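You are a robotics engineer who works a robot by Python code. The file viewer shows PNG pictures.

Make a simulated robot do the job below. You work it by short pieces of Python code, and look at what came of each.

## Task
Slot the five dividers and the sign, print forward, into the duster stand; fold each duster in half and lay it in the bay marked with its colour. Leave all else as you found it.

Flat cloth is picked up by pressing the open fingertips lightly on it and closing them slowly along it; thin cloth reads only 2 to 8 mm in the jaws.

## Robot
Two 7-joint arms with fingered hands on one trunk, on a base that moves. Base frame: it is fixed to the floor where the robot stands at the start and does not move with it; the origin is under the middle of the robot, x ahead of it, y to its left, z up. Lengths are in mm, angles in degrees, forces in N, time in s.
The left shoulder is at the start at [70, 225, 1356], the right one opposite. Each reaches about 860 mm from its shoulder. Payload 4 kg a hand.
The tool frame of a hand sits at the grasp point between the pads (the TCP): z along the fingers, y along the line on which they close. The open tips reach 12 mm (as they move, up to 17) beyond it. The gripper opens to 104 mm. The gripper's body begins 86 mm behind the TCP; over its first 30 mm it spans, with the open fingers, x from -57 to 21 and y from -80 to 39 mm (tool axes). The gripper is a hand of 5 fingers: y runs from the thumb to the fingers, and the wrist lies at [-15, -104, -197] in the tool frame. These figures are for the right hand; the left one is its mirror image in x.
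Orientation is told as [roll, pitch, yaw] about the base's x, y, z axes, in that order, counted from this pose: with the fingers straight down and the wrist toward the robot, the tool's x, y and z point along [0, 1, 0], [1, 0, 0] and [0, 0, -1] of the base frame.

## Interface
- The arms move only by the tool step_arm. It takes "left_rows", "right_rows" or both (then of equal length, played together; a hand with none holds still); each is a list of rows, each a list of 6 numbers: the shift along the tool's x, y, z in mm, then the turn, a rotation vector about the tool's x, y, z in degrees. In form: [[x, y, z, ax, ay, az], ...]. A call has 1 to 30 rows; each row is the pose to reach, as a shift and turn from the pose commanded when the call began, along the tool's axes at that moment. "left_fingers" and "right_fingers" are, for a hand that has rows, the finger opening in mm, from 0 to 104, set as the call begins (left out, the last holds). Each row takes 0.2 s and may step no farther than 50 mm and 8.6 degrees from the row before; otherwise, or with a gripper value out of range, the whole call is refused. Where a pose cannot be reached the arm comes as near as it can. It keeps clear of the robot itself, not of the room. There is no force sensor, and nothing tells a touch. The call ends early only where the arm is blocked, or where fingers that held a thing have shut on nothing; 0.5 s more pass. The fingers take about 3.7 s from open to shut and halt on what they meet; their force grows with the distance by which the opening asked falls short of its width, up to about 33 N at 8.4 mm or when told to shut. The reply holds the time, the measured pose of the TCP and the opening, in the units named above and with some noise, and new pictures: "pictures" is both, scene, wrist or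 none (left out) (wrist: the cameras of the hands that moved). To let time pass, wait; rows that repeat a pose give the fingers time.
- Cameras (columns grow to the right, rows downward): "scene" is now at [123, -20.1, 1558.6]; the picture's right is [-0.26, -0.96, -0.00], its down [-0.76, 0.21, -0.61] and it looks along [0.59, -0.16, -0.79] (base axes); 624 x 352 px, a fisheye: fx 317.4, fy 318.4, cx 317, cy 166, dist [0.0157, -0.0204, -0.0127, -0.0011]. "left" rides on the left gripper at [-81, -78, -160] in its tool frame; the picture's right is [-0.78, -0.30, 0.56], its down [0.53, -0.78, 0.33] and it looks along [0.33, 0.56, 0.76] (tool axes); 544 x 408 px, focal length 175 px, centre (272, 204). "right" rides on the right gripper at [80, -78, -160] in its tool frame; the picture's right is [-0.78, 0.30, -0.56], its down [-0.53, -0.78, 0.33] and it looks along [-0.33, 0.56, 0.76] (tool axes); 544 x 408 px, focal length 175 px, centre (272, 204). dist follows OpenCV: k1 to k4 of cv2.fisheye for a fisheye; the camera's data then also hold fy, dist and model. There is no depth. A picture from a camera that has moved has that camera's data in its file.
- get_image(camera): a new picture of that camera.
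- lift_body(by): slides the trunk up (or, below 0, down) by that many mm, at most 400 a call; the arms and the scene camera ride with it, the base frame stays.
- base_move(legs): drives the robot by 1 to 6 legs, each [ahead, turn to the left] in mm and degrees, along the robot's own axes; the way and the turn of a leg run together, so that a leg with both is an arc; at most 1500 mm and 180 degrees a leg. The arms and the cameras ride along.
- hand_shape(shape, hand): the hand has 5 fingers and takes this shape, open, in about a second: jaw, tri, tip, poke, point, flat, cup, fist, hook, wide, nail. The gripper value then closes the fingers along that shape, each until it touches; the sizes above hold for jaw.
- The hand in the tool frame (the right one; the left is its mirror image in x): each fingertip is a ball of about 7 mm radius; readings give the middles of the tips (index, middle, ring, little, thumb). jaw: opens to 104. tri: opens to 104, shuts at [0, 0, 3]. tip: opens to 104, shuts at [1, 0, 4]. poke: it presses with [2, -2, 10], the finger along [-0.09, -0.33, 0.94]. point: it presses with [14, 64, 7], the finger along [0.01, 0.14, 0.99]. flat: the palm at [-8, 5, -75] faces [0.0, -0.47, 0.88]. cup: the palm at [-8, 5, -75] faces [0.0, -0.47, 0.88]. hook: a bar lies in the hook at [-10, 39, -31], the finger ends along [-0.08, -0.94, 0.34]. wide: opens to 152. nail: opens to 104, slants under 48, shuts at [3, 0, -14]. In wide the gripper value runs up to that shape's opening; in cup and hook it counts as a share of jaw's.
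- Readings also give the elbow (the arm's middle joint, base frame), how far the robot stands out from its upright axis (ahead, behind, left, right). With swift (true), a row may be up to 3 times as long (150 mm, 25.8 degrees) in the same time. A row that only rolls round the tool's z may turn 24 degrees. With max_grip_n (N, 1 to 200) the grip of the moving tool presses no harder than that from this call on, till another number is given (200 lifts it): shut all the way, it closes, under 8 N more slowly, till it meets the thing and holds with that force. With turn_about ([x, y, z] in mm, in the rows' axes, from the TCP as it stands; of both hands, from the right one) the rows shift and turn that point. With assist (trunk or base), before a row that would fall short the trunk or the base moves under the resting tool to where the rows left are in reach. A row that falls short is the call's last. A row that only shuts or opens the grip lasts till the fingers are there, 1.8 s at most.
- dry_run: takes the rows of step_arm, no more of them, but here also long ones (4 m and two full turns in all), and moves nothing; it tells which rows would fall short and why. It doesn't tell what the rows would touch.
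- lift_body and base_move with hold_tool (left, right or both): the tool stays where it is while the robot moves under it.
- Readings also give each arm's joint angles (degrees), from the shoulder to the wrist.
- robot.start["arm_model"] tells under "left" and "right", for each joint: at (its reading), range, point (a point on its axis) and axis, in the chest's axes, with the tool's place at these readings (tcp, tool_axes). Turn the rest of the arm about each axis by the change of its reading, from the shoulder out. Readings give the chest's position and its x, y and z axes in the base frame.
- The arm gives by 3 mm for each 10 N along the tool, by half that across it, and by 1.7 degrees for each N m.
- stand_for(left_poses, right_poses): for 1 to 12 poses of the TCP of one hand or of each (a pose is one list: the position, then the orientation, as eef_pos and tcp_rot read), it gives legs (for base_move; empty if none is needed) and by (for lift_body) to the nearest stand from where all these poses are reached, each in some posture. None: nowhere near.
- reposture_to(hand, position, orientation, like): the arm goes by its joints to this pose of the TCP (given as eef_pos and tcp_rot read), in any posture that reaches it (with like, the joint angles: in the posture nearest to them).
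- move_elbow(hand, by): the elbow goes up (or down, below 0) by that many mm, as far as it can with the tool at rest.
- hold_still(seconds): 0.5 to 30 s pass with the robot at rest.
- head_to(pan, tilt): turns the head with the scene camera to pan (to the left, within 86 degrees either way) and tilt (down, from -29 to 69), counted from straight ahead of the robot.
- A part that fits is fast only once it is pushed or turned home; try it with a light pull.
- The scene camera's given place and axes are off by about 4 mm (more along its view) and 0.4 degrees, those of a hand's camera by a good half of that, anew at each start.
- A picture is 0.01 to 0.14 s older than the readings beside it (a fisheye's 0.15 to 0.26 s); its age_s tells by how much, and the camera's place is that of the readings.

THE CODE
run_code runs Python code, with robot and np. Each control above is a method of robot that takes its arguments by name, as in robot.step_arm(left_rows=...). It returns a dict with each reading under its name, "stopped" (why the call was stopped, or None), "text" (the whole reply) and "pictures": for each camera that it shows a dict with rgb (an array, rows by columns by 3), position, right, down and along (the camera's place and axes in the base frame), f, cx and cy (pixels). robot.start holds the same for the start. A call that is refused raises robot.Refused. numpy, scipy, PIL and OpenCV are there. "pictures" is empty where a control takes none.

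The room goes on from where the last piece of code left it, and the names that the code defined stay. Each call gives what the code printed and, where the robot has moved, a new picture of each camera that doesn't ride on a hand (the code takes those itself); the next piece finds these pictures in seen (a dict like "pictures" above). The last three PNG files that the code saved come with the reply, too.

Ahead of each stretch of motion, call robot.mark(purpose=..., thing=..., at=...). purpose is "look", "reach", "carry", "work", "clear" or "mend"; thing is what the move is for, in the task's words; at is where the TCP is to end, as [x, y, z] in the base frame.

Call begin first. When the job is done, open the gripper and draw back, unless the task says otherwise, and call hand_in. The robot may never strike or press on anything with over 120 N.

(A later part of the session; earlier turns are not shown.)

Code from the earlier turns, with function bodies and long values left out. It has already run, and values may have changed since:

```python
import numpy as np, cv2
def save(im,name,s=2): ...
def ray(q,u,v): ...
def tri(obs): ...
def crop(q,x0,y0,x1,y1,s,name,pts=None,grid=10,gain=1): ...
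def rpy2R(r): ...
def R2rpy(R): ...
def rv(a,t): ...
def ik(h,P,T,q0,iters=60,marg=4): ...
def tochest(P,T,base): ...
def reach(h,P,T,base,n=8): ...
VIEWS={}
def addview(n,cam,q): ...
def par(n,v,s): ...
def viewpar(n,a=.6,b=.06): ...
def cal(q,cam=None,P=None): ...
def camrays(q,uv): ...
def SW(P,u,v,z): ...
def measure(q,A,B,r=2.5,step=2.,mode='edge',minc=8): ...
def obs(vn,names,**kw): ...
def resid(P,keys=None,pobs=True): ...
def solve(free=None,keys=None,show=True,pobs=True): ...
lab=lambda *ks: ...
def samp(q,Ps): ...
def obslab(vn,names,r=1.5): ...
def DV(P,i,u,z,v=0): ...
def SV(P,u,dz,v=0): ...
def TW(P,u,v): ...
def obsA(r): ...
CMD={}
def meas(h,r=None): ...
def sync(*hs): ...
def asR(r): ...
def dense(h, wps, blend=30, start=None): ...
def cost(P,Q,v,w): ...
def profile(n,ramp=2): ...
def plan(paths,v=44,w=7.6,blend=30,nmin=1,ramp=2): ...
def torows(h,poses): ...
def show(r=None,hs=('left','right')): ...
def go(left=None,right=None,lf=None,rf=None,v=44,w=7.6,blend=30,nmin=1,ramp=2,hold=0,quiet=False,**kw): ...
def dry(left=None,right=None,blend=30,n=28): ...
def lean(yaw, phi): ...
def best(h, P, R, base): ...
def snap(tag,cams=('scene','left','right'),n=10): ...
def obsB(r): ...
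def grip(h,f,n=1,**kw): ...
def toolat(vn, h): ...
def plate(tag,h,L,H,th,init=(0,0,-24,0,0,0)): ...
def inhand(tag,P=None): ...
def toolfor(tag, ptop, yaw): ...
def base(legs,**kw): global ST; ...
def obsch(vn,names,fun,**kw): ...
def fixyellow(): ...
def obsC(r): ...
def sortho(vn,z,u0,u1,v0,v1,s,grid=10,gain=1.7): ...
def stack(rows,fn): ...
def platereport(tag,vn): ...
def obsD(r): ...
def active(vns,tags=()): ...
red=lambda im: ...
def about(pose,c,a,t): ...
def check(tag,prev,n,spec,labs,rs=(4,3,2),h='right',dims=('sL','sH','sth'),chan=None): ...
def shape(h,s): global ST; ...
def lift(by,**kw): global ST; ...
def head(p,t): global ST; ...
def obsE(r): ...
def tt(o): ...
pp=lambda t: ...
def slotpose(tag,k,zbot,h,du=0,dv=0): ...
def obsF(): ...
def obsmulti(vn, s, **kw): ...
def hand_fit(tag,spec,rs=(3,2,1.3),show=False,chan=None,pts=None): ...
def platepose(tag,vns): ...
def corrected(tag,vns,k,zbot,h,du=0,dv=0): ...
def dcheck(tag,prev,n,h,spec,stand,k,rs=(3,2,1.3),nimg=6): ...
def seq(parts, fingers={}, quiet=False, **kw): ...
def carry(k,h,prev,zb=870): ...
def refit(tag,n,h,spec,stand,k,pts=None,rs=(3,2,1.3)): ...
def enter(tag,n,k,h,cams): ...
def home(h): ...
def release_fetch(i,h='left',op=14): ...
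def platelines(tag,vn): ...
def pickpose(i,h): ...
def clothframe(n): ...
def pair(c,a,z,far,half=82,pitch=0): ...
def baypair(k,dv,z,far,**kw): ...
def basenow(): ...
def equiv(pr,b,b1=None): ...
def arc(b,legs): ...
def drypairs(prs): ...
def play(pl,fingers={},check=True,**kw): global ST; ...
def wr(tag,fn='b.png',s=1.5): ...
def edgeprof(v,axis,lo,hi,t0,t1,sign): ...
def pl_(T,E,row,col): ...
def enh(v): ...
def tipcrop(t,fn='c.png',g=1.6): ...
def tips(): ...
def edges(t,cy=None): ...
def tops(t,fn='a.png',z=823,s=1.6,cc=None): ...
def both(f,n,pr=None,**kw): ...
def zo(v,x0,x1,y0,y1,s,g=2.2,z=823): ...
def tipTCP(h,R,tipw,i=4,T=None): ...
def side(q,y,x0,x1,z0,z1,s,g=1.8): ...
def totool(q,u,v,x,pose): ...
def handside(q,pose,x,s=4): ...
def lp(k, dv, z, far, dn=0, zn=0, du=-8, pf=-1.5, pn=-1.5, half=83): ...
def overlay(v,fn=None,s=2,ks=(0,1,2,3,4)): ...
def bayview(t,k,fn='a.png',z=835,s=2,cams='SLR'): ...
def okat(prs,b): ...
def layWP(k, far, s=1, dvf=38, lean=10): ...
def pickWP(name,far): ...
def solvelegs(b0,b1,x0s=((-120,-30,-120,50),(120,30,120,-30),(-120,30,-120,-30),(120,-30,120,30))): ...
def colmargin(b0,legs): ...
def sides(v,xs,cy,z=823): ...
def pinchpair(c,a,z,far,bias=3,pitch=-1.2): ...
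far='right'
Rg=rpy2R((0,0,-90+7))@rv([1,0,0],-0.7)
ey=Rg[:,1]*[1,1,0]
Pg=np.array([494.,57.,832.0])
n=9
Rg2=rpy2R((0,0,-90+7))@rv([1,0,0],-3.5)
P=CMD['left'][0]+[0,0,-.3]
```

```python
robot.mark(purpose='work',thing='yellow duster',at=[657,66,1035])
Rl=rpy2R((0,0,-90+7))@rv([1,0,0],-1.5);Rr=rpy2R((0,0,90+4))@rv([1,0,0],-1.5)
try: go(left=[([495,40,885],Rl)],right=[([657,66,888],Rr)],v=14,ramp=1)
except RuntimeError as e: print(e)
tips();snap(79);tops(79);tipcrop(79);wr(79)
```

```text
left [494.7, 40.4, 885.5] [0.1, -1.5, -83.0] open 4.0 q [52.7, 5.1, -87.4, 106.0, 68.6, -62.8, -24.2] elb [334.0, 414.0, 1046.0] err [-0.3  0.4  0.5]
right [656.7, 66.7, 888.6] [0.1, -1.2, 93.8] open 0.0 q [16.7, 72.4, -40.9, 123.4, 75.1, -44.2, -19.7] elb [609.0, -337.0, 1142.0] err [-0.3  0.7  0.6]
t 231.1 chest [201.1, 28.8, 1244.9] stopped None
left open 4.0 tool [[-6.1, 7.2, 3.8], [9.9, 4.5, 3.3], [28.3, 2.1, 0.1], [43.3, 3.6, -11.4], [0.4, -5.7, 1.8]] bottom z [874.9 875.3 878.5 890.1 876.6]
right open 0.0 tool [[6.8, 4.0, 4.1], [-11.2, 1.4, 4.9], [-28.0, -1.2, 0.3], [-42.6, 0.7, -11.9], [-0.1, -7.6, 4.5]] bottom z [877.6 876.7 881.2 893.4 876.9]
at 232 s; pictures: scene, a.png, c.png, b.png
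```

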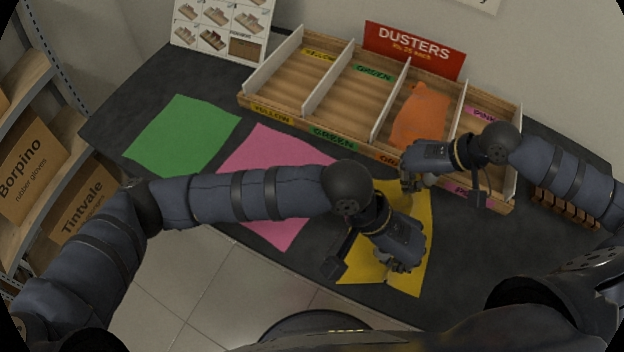

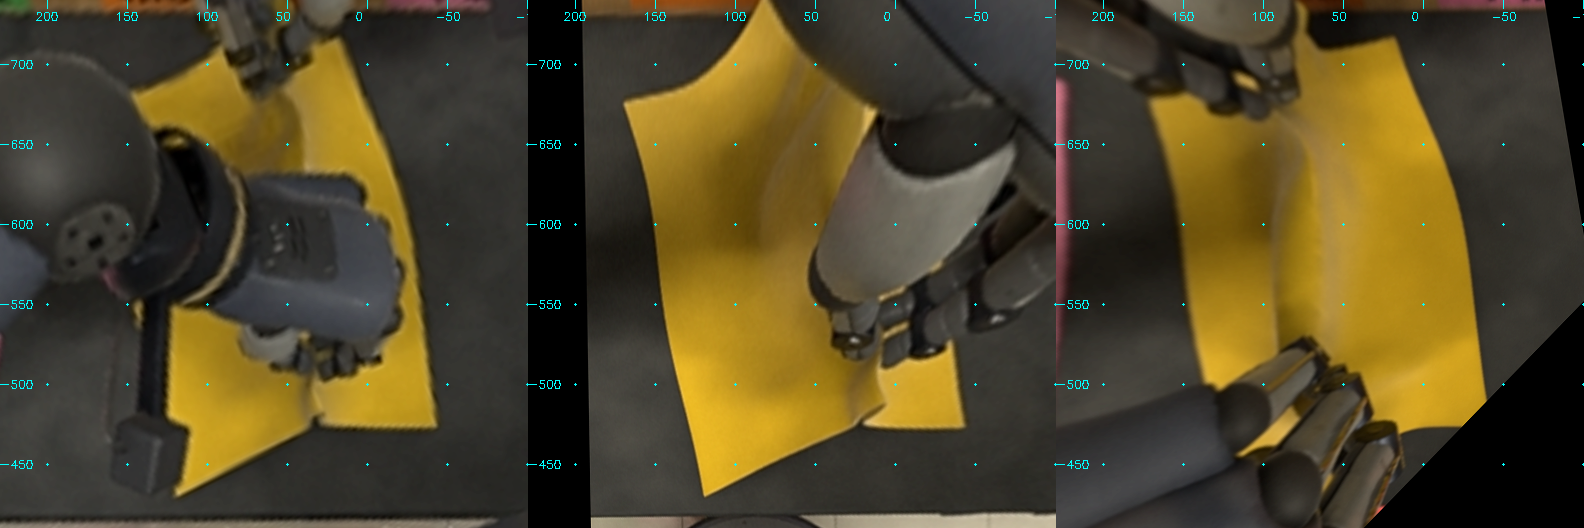

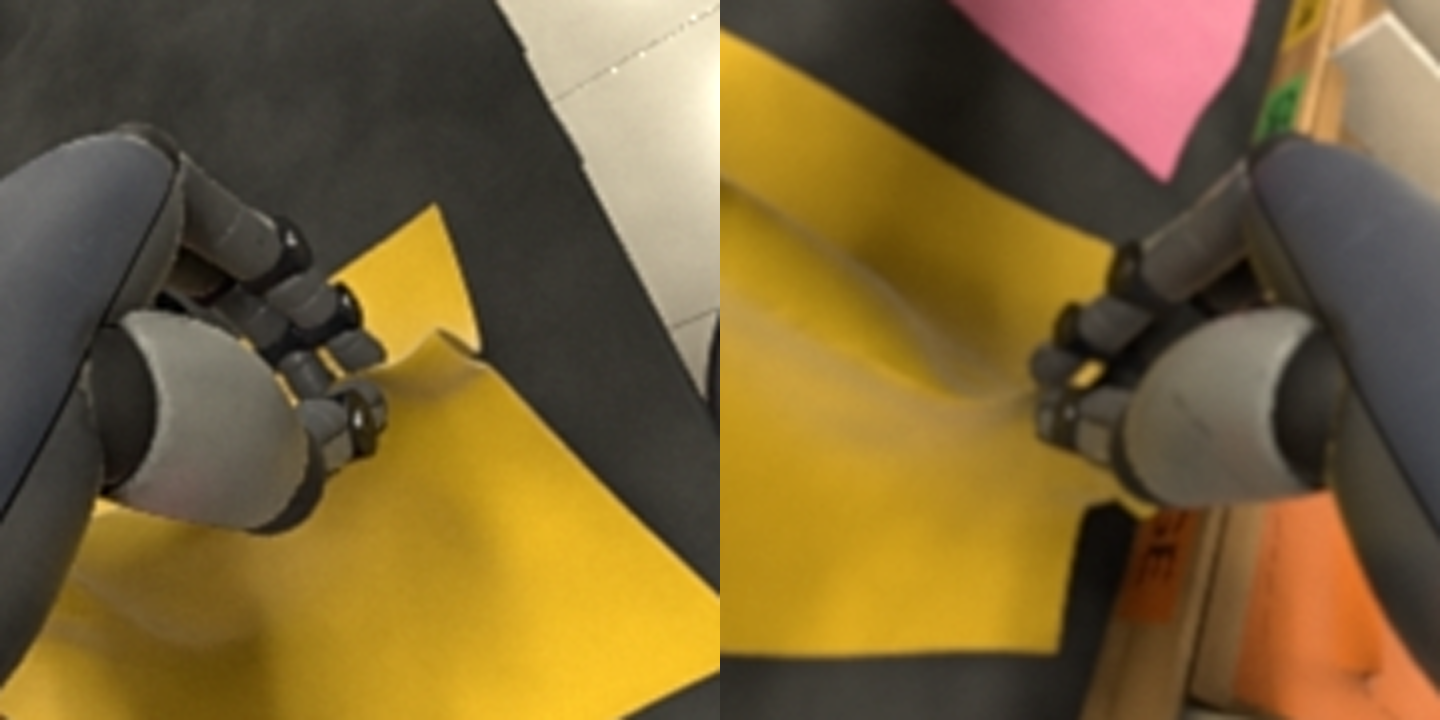

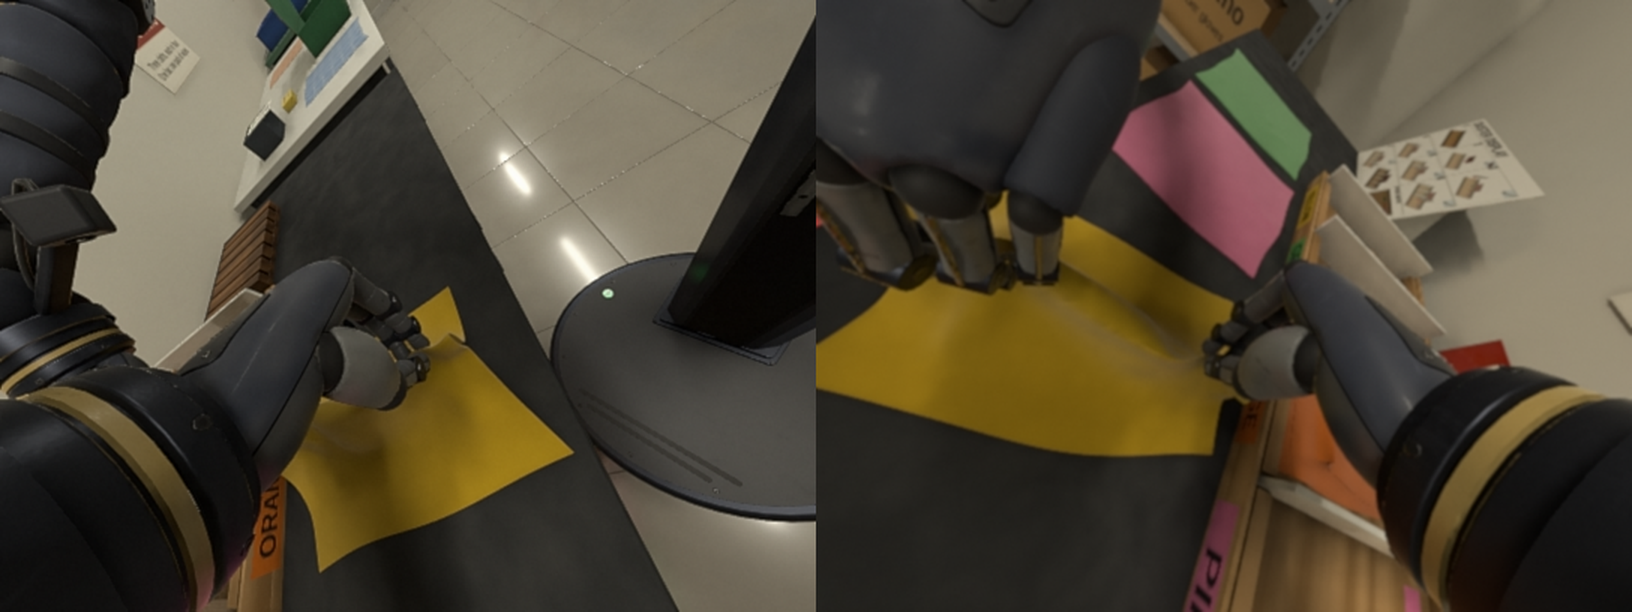

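```python
HALF=83.3
def layWP(k,far,s=1,dvf=42,lean=12,dn=0,du=0,half=83,dz=0):
    def pit(h,x): return -1.5+x*s*(1 if h=='left' else -1)
    near='left' if far=='right' else 'right';out=[]
    for dv,z,x in((-125,1055,0),(-125,990,0),(-87,962,0),(-30,915,.3),(10,862,.75),(dvf,849.5,1)):
        out.append(lp(k,s*dv,z,far,du=du,dn=s*dn*x,pf=pit(far,x*lean),pn=pit(near,x*lean),half=half))
    return out
W=layWP(3,'right',half=HALF,du=-3)
B2=(415,190,25,basenow()[3]);legs=solvelegs(basenow(),B2);print(legs,colmargin(basenow(),legs),okat(W,B2))
e=equiv(W[0],B2);print({h:(e[h][0].round(0),R2rpy(e[h][1])) for h in e})
up=pair([576,56],9,1035,far,half=HALF,pitch=-1.5)
go(left=[up['left'],e['left']],right=[up['right'],e['right']],v=24,w=5,ramp=2,blend=60)
tips();snap(80,n=3);wr(80);save(VIEWS['S80']['rgb'],'a.png',2)
```

```text
[[134.4, 7.8], [134.4, -18.6]] 12 True
{'left': (array([ 569.,  237., 1055.]), array([  0.        ,  -1.5       , -78.71558116])), 'right': (array([ 733.,  269., 1055.]), array([  0.        ,  -1.5       , 101.28441884]))}
left [567.9, 237.2, 1055.5] [0.1, -1.5, -78.8] open 3.8 q [68.6, 19.1, -62.3, 99.3, 97.2, -82.7, -39.5] elb [315.0, 502.0, 1138.0] err [-1.3  0.4  0.5]
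right [732.0, 270.1, 1055.6] [-0.3, -1.3, 101.3] open 0.0 q [60.9, 34.5, -45.3, 93.2, 78.6, -80.1, -20.3] elb [696.0, -108.0, 1122.0] err [-0.6  0.7  0.6]
t 236.3 chest [201.0, 29.0, 1245.4] stopped None
left open 3.8 tool [[-6.1, 7.2, 3.8], [9.9, 4.5, 3.3], [28.3, 2.1, 0.1], [43.3, 3.6, -11.4], [0.4, -5.7, 1.8]] bottom z [1044.9 1045.3 1048.5 1060.1 1046.6]
right open 0.0 tool [[6.8, 4.0, 4.1], [-11.2, 1.4, 4.9], [-28.0, -1.2, 0.3], [-42.6, 0.7, -11.9], [-0.1, -7.6, 4.5]] bottom z [1044.6 1043.8 1048.4 1060.7 1043.9]
at 236 s; pictures: scene, b.png, a.png
```

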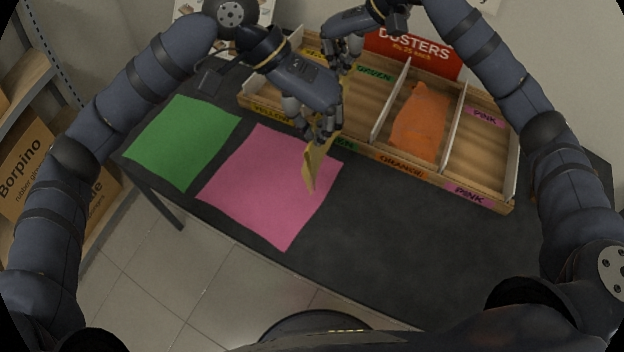

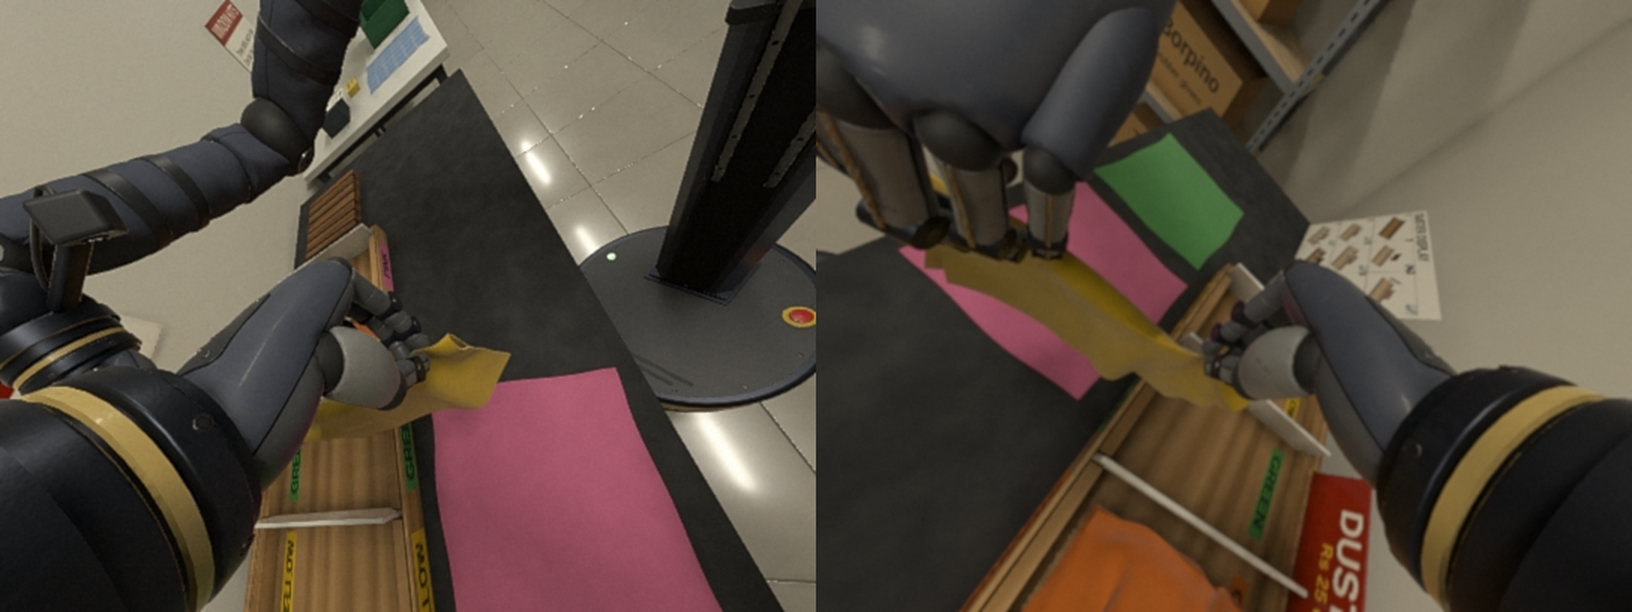

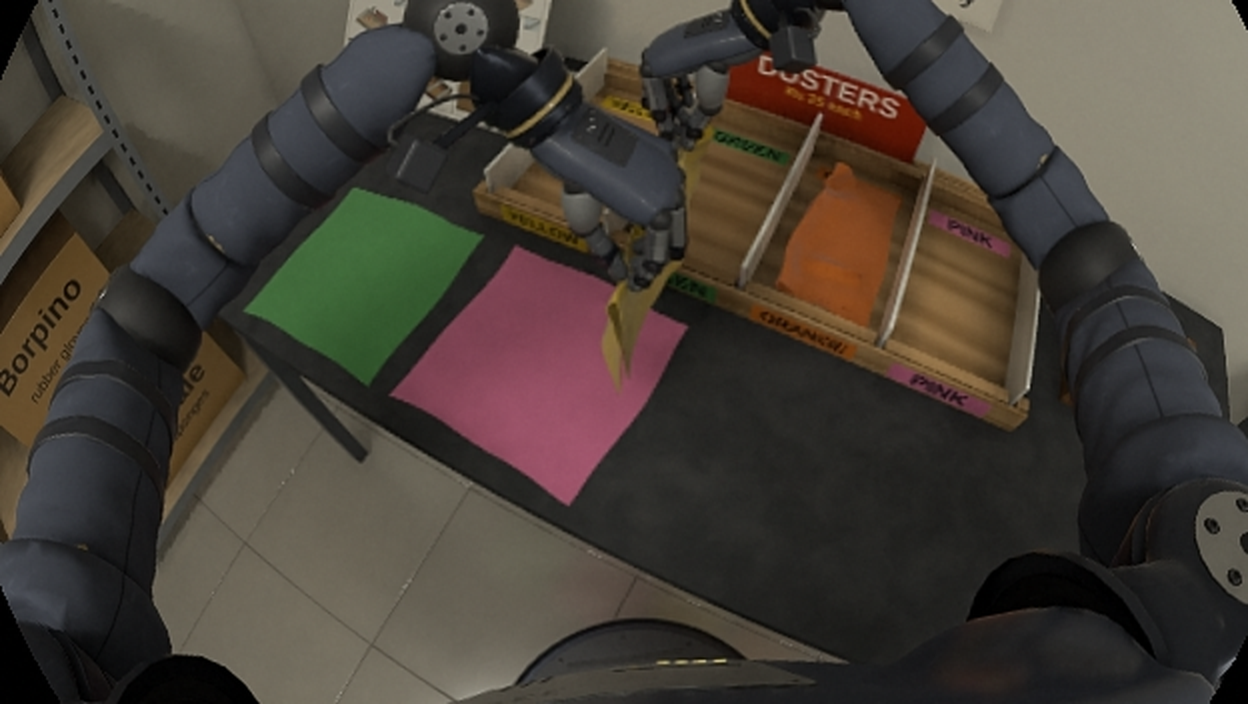

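```python
robot.mark(purpose='carry',thing='yellow duster',at=W[-1]['right'][0].round(0).tolist())
base(legs);print({h:(W[0][h][0]-meas(h)[0]).round(1) for h in W[0]})
snap(81,n=4)
crop(VIEWS['L81'],180,190,360,320,6,'a.png',gain=1.8)
crop(VIEWS['R81'],60,130,310,300,5,'b.png',gain=1.6)
crop(VIEWS['S81'],270,50,400,220,6,'c.png',gain=1.8)
```

```text
base [413.1, 186.0, 24.6] None
left [812.8, 319.9, 1055.3] [0.1, -1.5, -89.9] open 3.8 q [68.5, 19.2, -62.3, 99.3, 97.1, -82.7, -39.5] elb [616.0, 628.0, 1138.0] err [0. 0. 0.]
right [980.0, 320.4, 1056.0] [-0.2, -1.4, 90.1] open 0.0 q [60.8, 34.5, -45.2, 93.1, 78.7, -80.1, -20.2] elb [872.0, -43.0, 1121.0] err [0. 0. 0.]
t 239.4 chest [412.4, 186.4, 1245.4] stopped None
{'left': array([ 2.7,  5.6, -0.3]), 'right': array([ 2.1,  6.6, -1. ])}
at 240 s; pictures: scene, a.png, b.png, c.png
```

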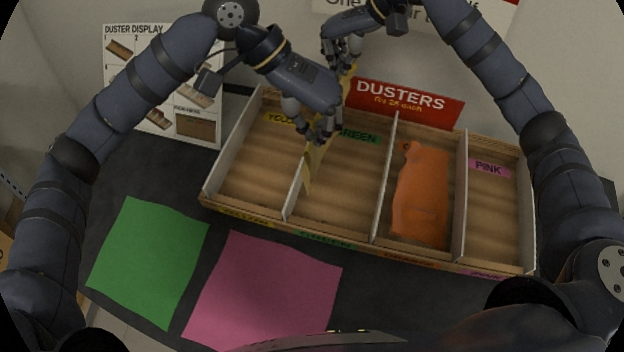

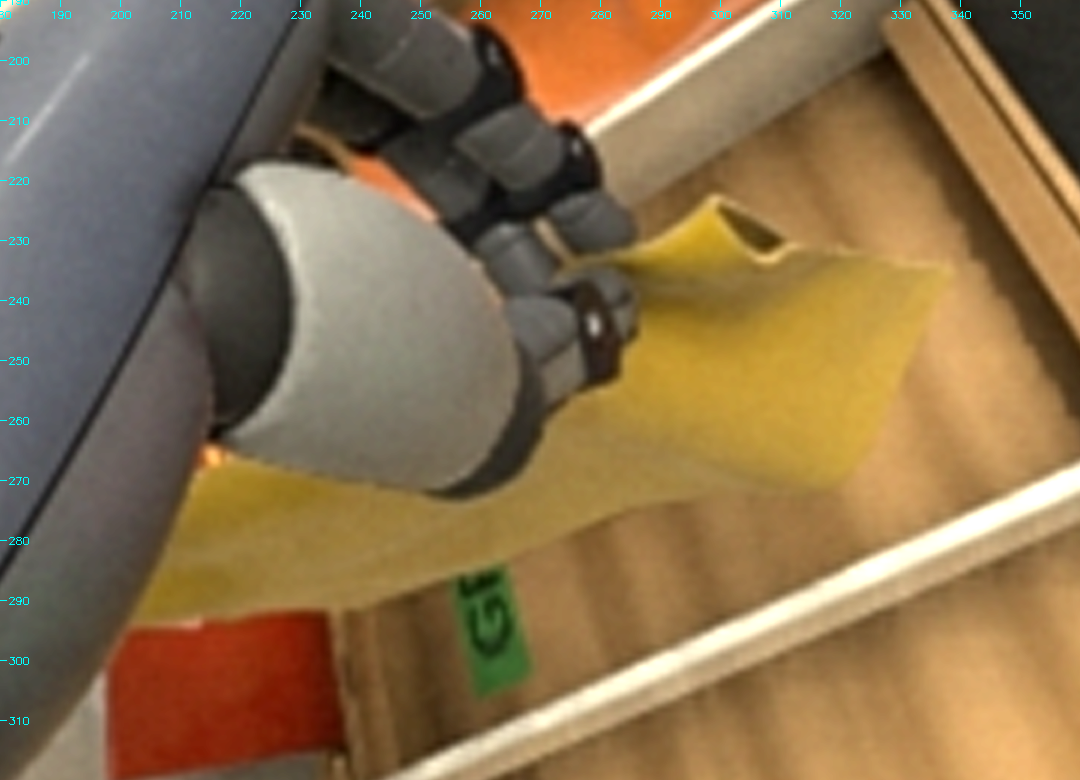

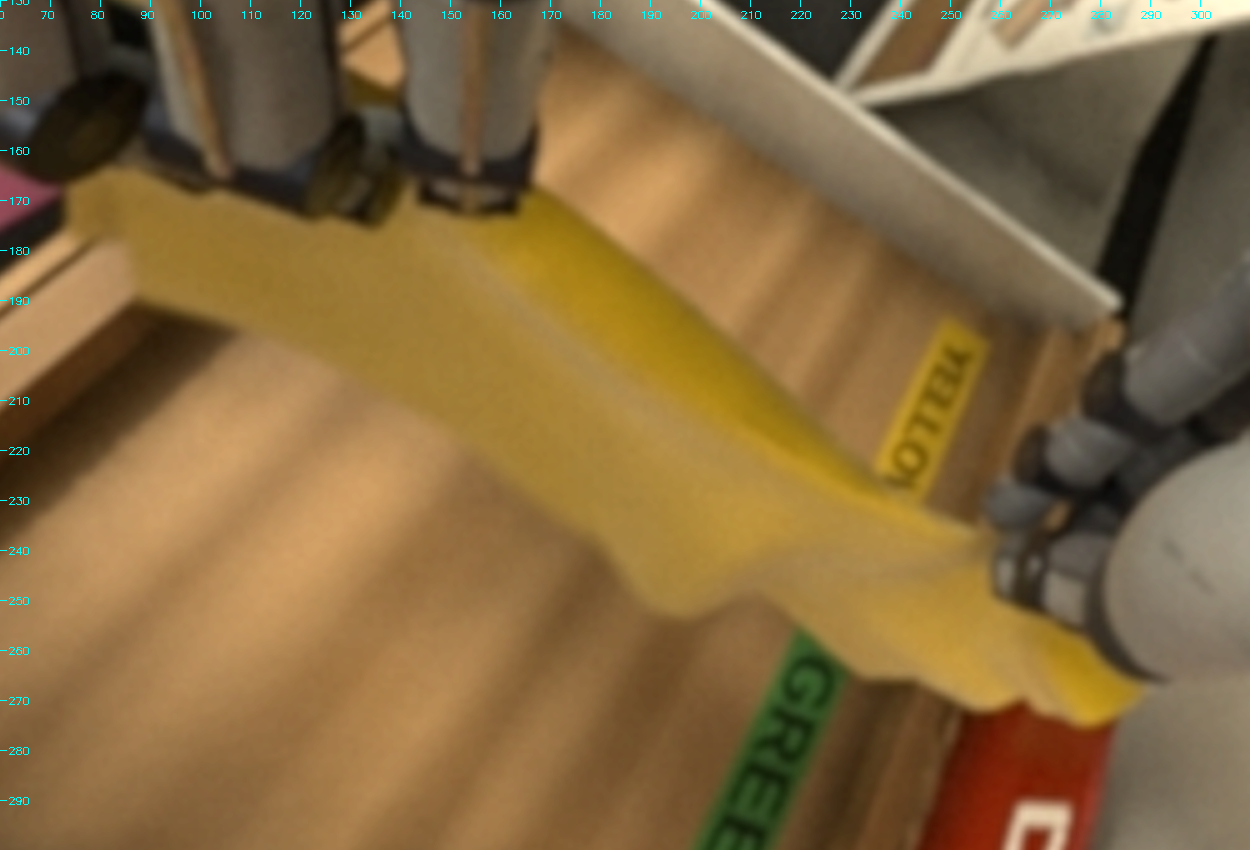

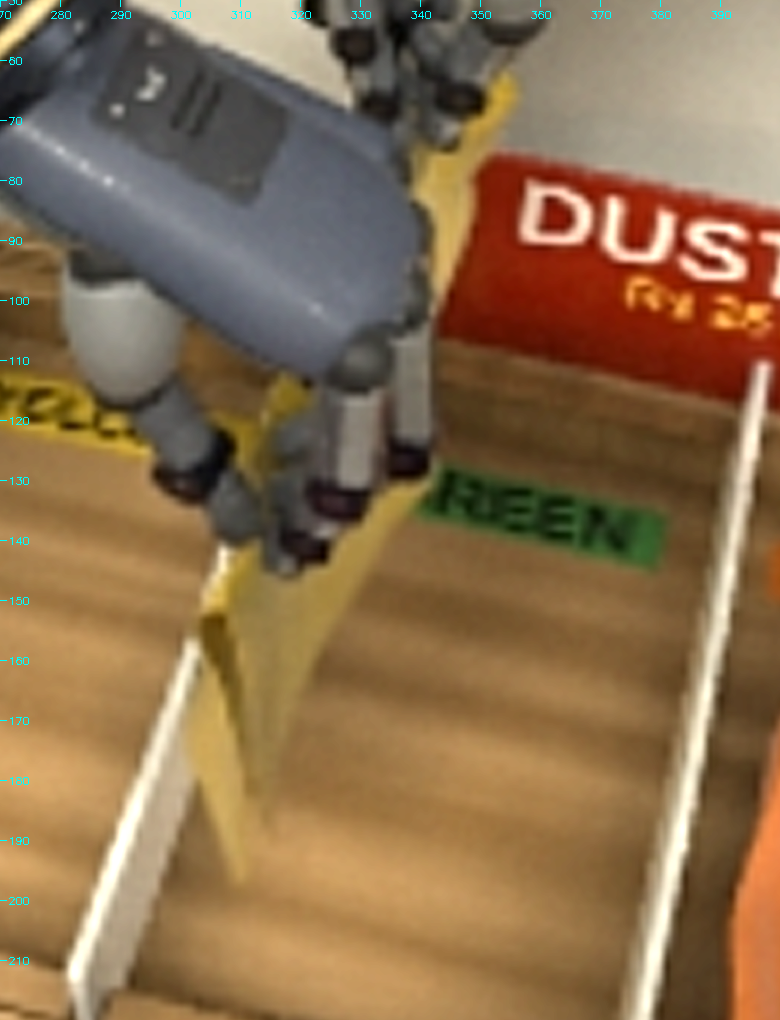

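```python
L_,R_,S_=[cal(VIEWS[k+'81']) for k in'LRS']
print('NL',tri([(L_,339,234.5),(S_,310,197.5),(R_,73,177)]))
print('NR',tri([(S_,314,190),(R_,86.5,190)]))
print('crest near',tri([(L_,299,222.5),(S_,305.5,150.5)]))
print('far bump',tri([(R_,281,275),(S_,354.5,62)]))
print(meas('left')[0],meas('right')[0])
for uv in((234,265),(197,253),(257,272)):
    d=ray(R_,*uv);print(uv,[(R_['position']+d*(z-R_['position'][2])/d[2]).round(0).tolist() for z in(925,945,975)])
overlay('S81','a.png')
```

```text
NL (array([768.4, 313.7, 937.5]), [[0.7, 0.9], [-0.2, -0.8], [-2.8, 0.9]])
NR (array([786.2, 311.2, 932. ]), [[0.1, 0.0], [0.1, -0.1]])
crest near (array([ 781.6,  321.4, 1058.3]), [[0.1, 0.0], [0.0, -0.0]])
far bump (array([1012.7,  294.1, 1051.6]), [[1.3, -1.6], [0.9, 0.7]])
[ 812.8  319.9 1055.3] [ 980.   320.4 1056. ]
(234, 265) [[1003.0, 311.0, 925.0], [996.0, 306.0, 945.0], [985.0, 298.0, 975.0]]
(197, 253) [[940.0, 302.0, 925.0], [937.0, 298.0, 945.0], [933.0, 292.0, 975.0]]
(257, 272) [[1048.0, 317.0, 925.0], [1038.0, 312.0, 945.0], [1022.0, 304.0, 975.0]]
at 240 s; pictures: a.png
```

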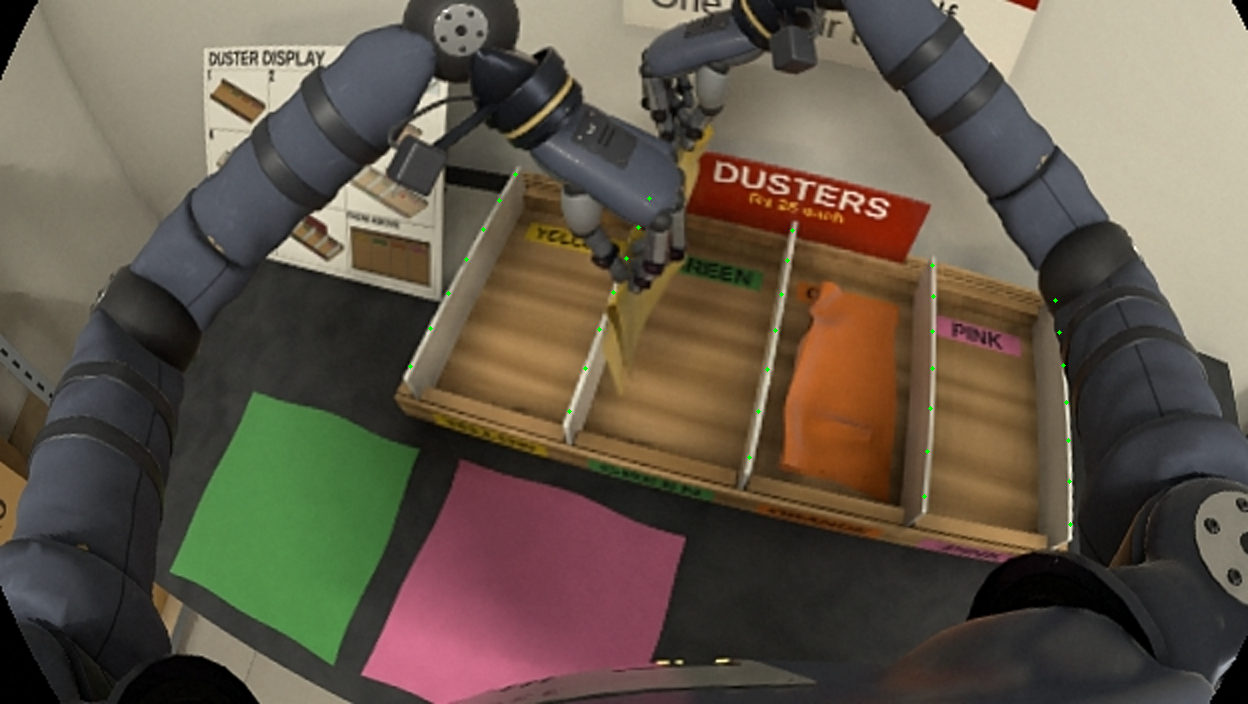

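```python
W=layWP(3,'right',half=HALF,du=-2,dvf=43,lean=13)
seq([({h:[w[h] for w in W[1:]] for h in W[0]},dict(v=18,w=4,ramp=3,blend=25))])
tips();snap(82);wr(82);bayview(82,3)
```

```text
left [815.7, 494.1, 848.8] [0.1, 11.6, -89.5] open 3.8 q [55.5, 31.5, -70.0, 84.2, 84.9, -77.6, -69.2] elb [539.0, 664.0, 1086.0] err [ 0.7  0.6 -0.7]
right [982.1, 495.0, 849.7] [-0.3, -14.7, 90.6] open 0.0 q [48.9, 7.3, -48.4, 53.9, 74.5, -48.0, -49.2] elb [815.0, 94.0, 1039.0] err [ 0.5 -0.   0.2]
t 245.0 chest [412.9, 186.7, 1245.7] stopped None
left open 3.8 tool [[-6.1, 7.2, 3.8], [9.9, 4.5, 3.3], [28.3, 2.1, 0.1], [43.3, 3.6, -11.4], [0.4, -5.7, 1.8]] bottom z [836.6 837.7 841.3 852.3 841.2]
right open 0.0 tool [[6.8, 4.0, 4.1], [-11.2, 1.4, 4.9], [-28.0, -1.2, 0.3], [-42.6, 0.7, -11.9], [-0.1, -7.6, 4.5]] bottom z [839.7 838.4 842.2 854.6 836.4]
at 245 s; pictures: scene, b.png, a.png
```

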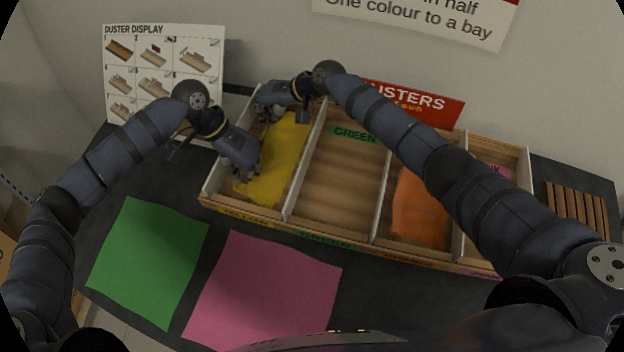

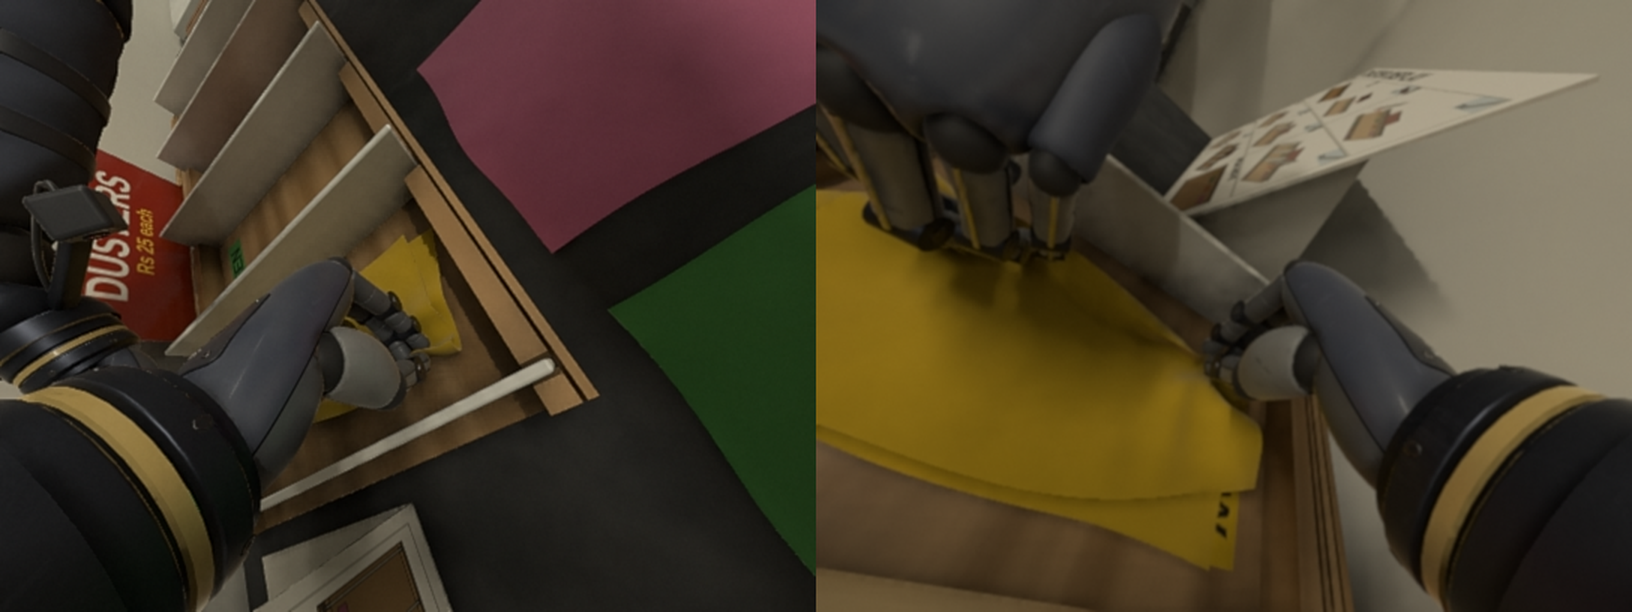

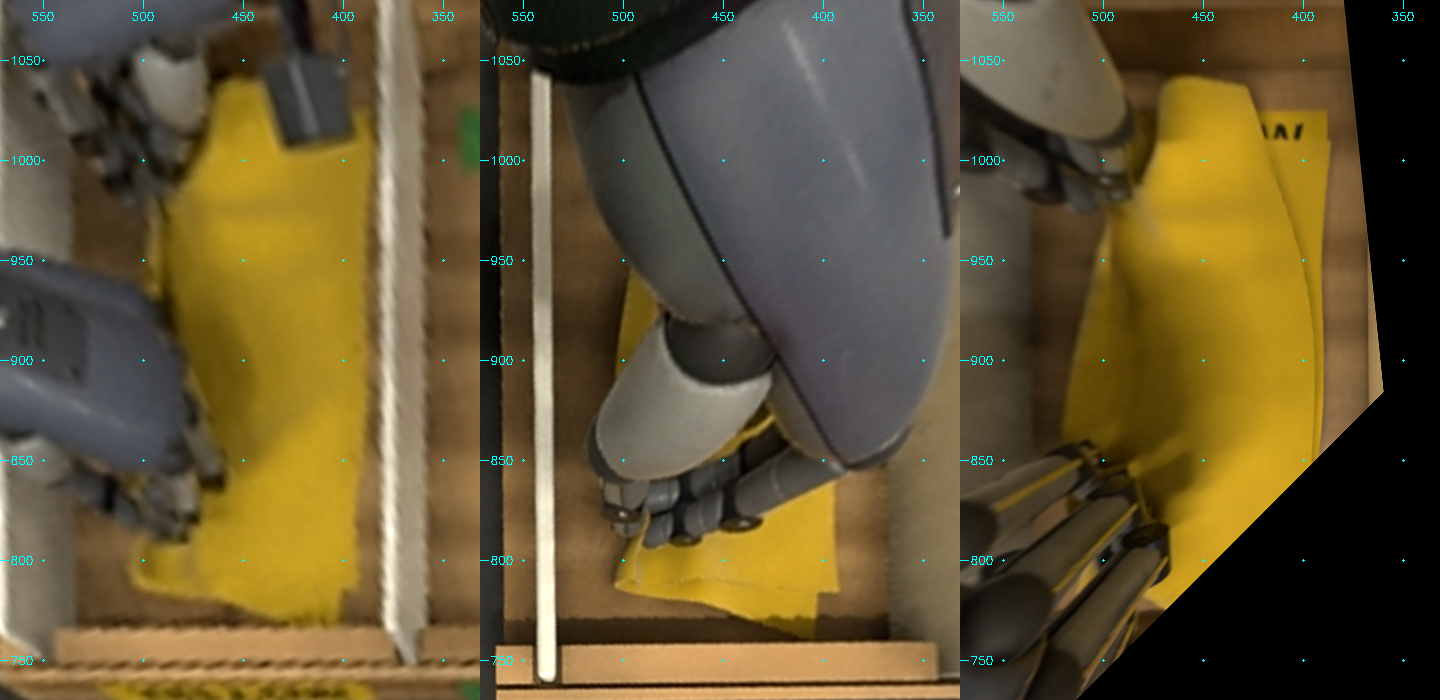

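```python
def release(k,far,s,dvf,lean,du,name,f=16,zup=965,half=83):
    def pit(h,x): return -1.5+x*s*(1 if h=='left' else -1)
    near='left' if far=='right' else 'right'
    w=[lp(k,s*dv,z,far,du=du,pf=pit(far,x*lean),pn=pit(near,x*lean),half=half) for dv,z,x in((dvf,851,1),(dvf-1,888,1),(dvf-20,zup,.3))]
    robot.mark(purpose='clear',thing=name+' duster',at=w[2][far][0].round(0).tolist())
    seq([({h:[w[0][h]] for h in w[0]},dict(v=4,nmin=3,ramp=1)),({h:[w[1][h],w[2][h]] for h in w[0]},dict(v=20,w=4,ramp=2))],fingers={'left':f,'right':f})
release(3,'right',1,43,13,-2,'yellow',half=HALF)
snap(83);wr(83);bayview(83,3);crop(VIEWS['S83'],190,60,340,230,6,'c.png',gain=1.5)
```

```text
left [815.8, 473.5, 965.3] [0.2, 2.4, -89.6] open 17.8 q [61.7, 34.0, -62.5, 91.0, 97.7, -84.7, -63.6] elb [543.0, 681.0, 1120.0] err [ 0.6 -0.   0.3]
right [982.5, 475.3, 964.4] [0.0, -5.6, 90.3] open 16.2 q [59.9, 12.2, -52.1, 67.4, 68.8, -64.5, -27.4] elb [855.0, 82.0, 1093.0] err [ 0.7  0.3 -0.6]
t 248.3 chest [413.3, 186.9, 1245.9] stopped None
at 248 s; pictures: scene, b.png, a.png, c.png
```

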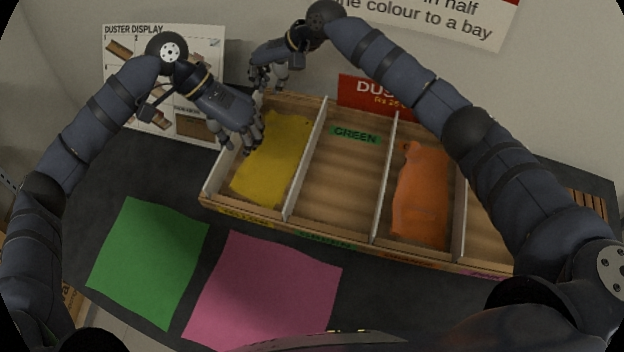

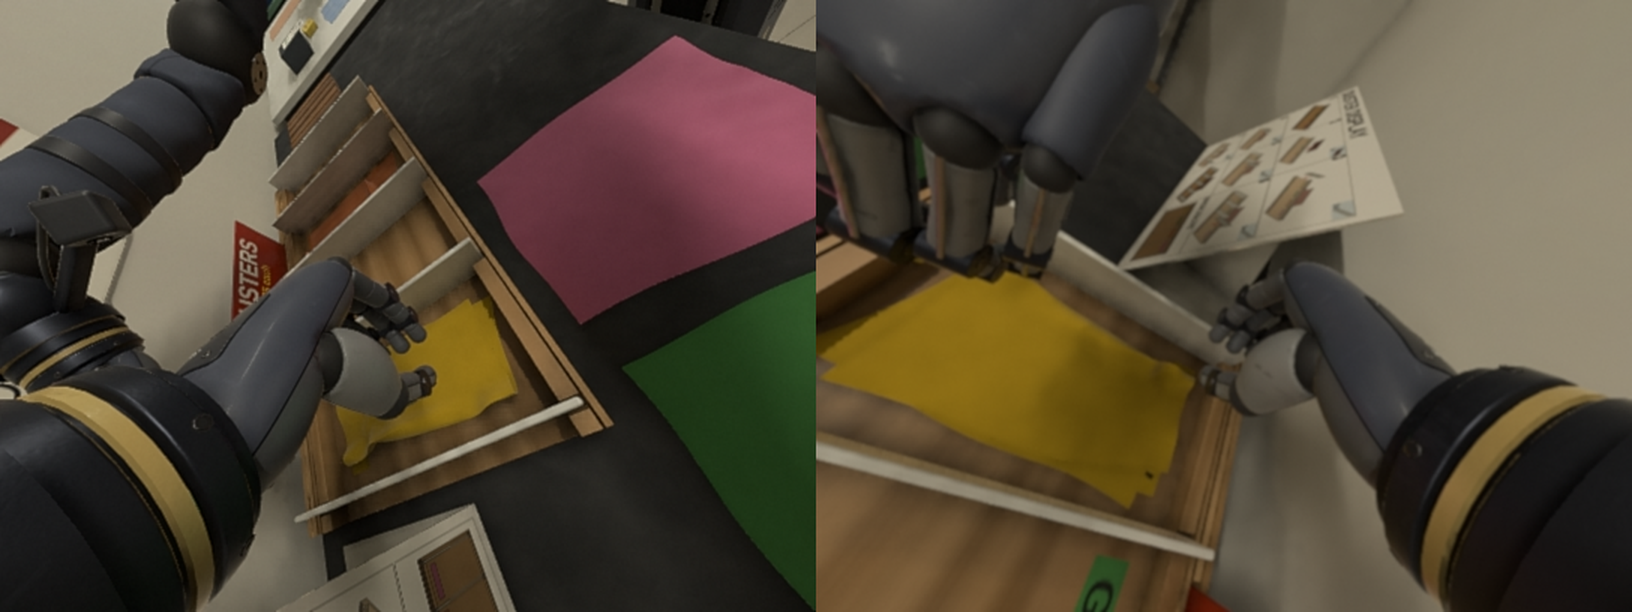

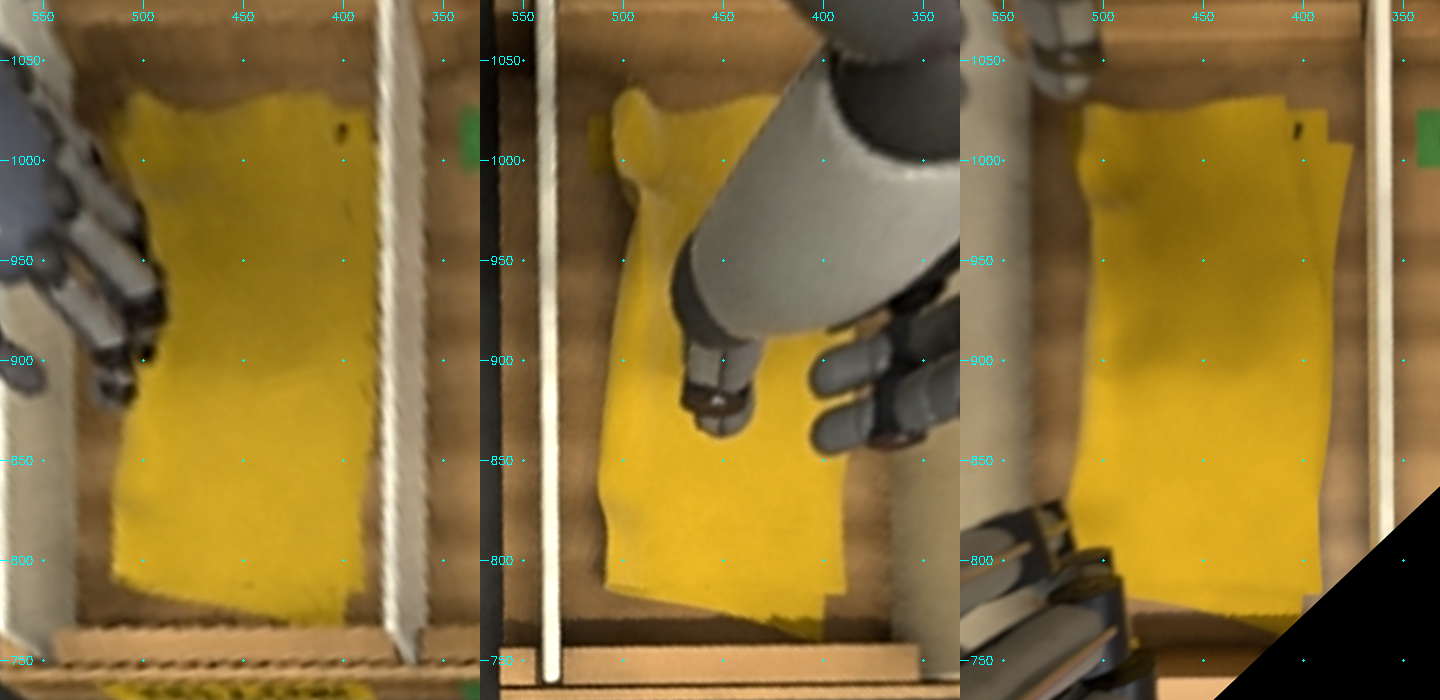

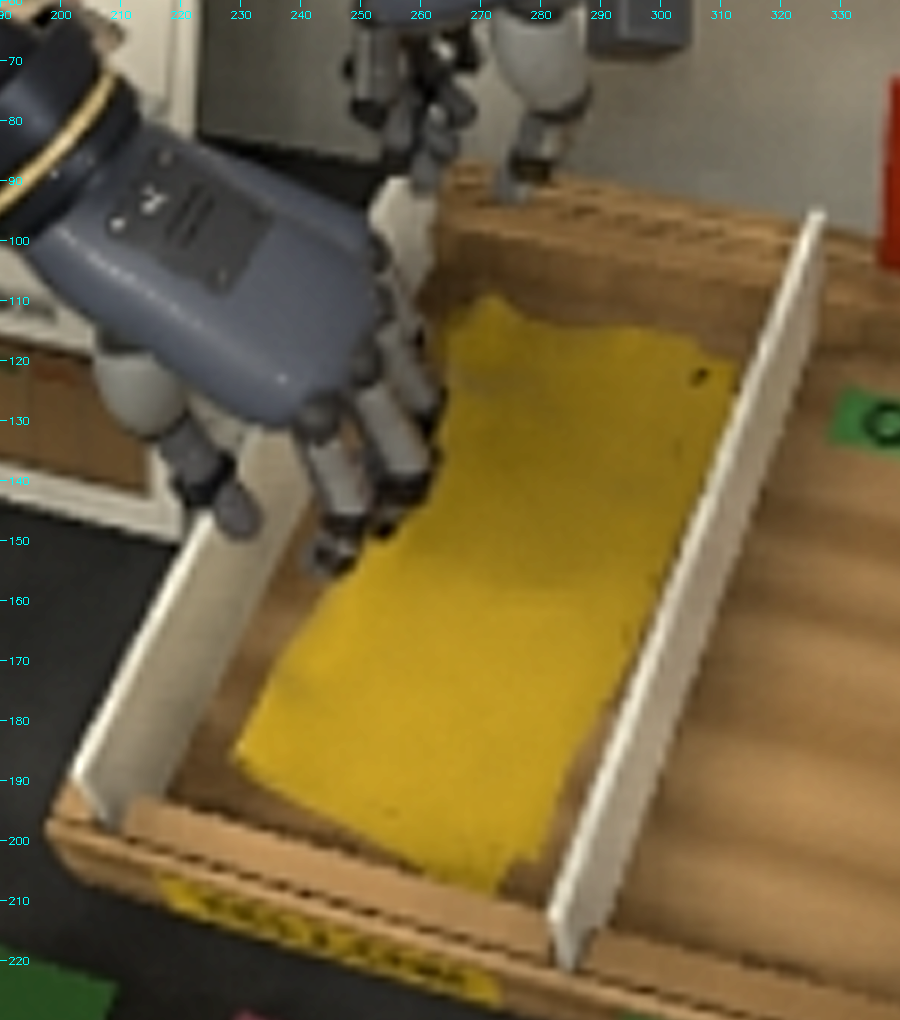

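```python
Rs=rpy2R((0,0,90.5))@rv([1,0,0],-12);TT=[0,-31,3]
P0=tipTCP('right',Rs,[990,447,835+7],T=TT)
robot.mark(purpose='work',thing='yellow duster',at=(P0+[-13,-32,0]).round(0).tolist())
seq([({'right':[(P0+[0,0,50],Rs),(P0+[0,0,6],None)]},dict(v=22,ramp=2,nmin=6)),({'right':[(P0,None)]},dict(v=3,ramp=1))],fingers={'right':45})
tips();snap(84);bayview(84,3);tipcrop(84)
```

```text
right [990.5, 477.2, 852.4] [0.0, -12.0, 90.3] open 42.8 q [49.8, 9.2, -48.9, 55.0, 73.6, -50.8, -47.0] elb [822.0, 85.0, 1044.0] err [0.8 0.5 1. ]
t 250.4 chest [413.0, 186.9, 1245.9] stopped None
left open 17.8 tool [[-5.7, 15.0, 4.0], [11.2, 15.2, 4.0], [28.0, 15.4, -0.1], [42.6, 17.6, -11.3], [0.0, -16.2, 3.7]] bottom z [953.3 953.3 957.5 968.6 954.9]
right open 42.8 tool [[5.9, 28.9, 4.2], [-10.6, 29.6, 4.5], [-27.7, 30.4, 0.1], [-43.0, 31.2, -12.4], [0.2, -30.0, 2.2]] bottom z [847.3 847.2 851.6 864.  837. ]
at 250 s; pictures: scene, a.png, c.png
```

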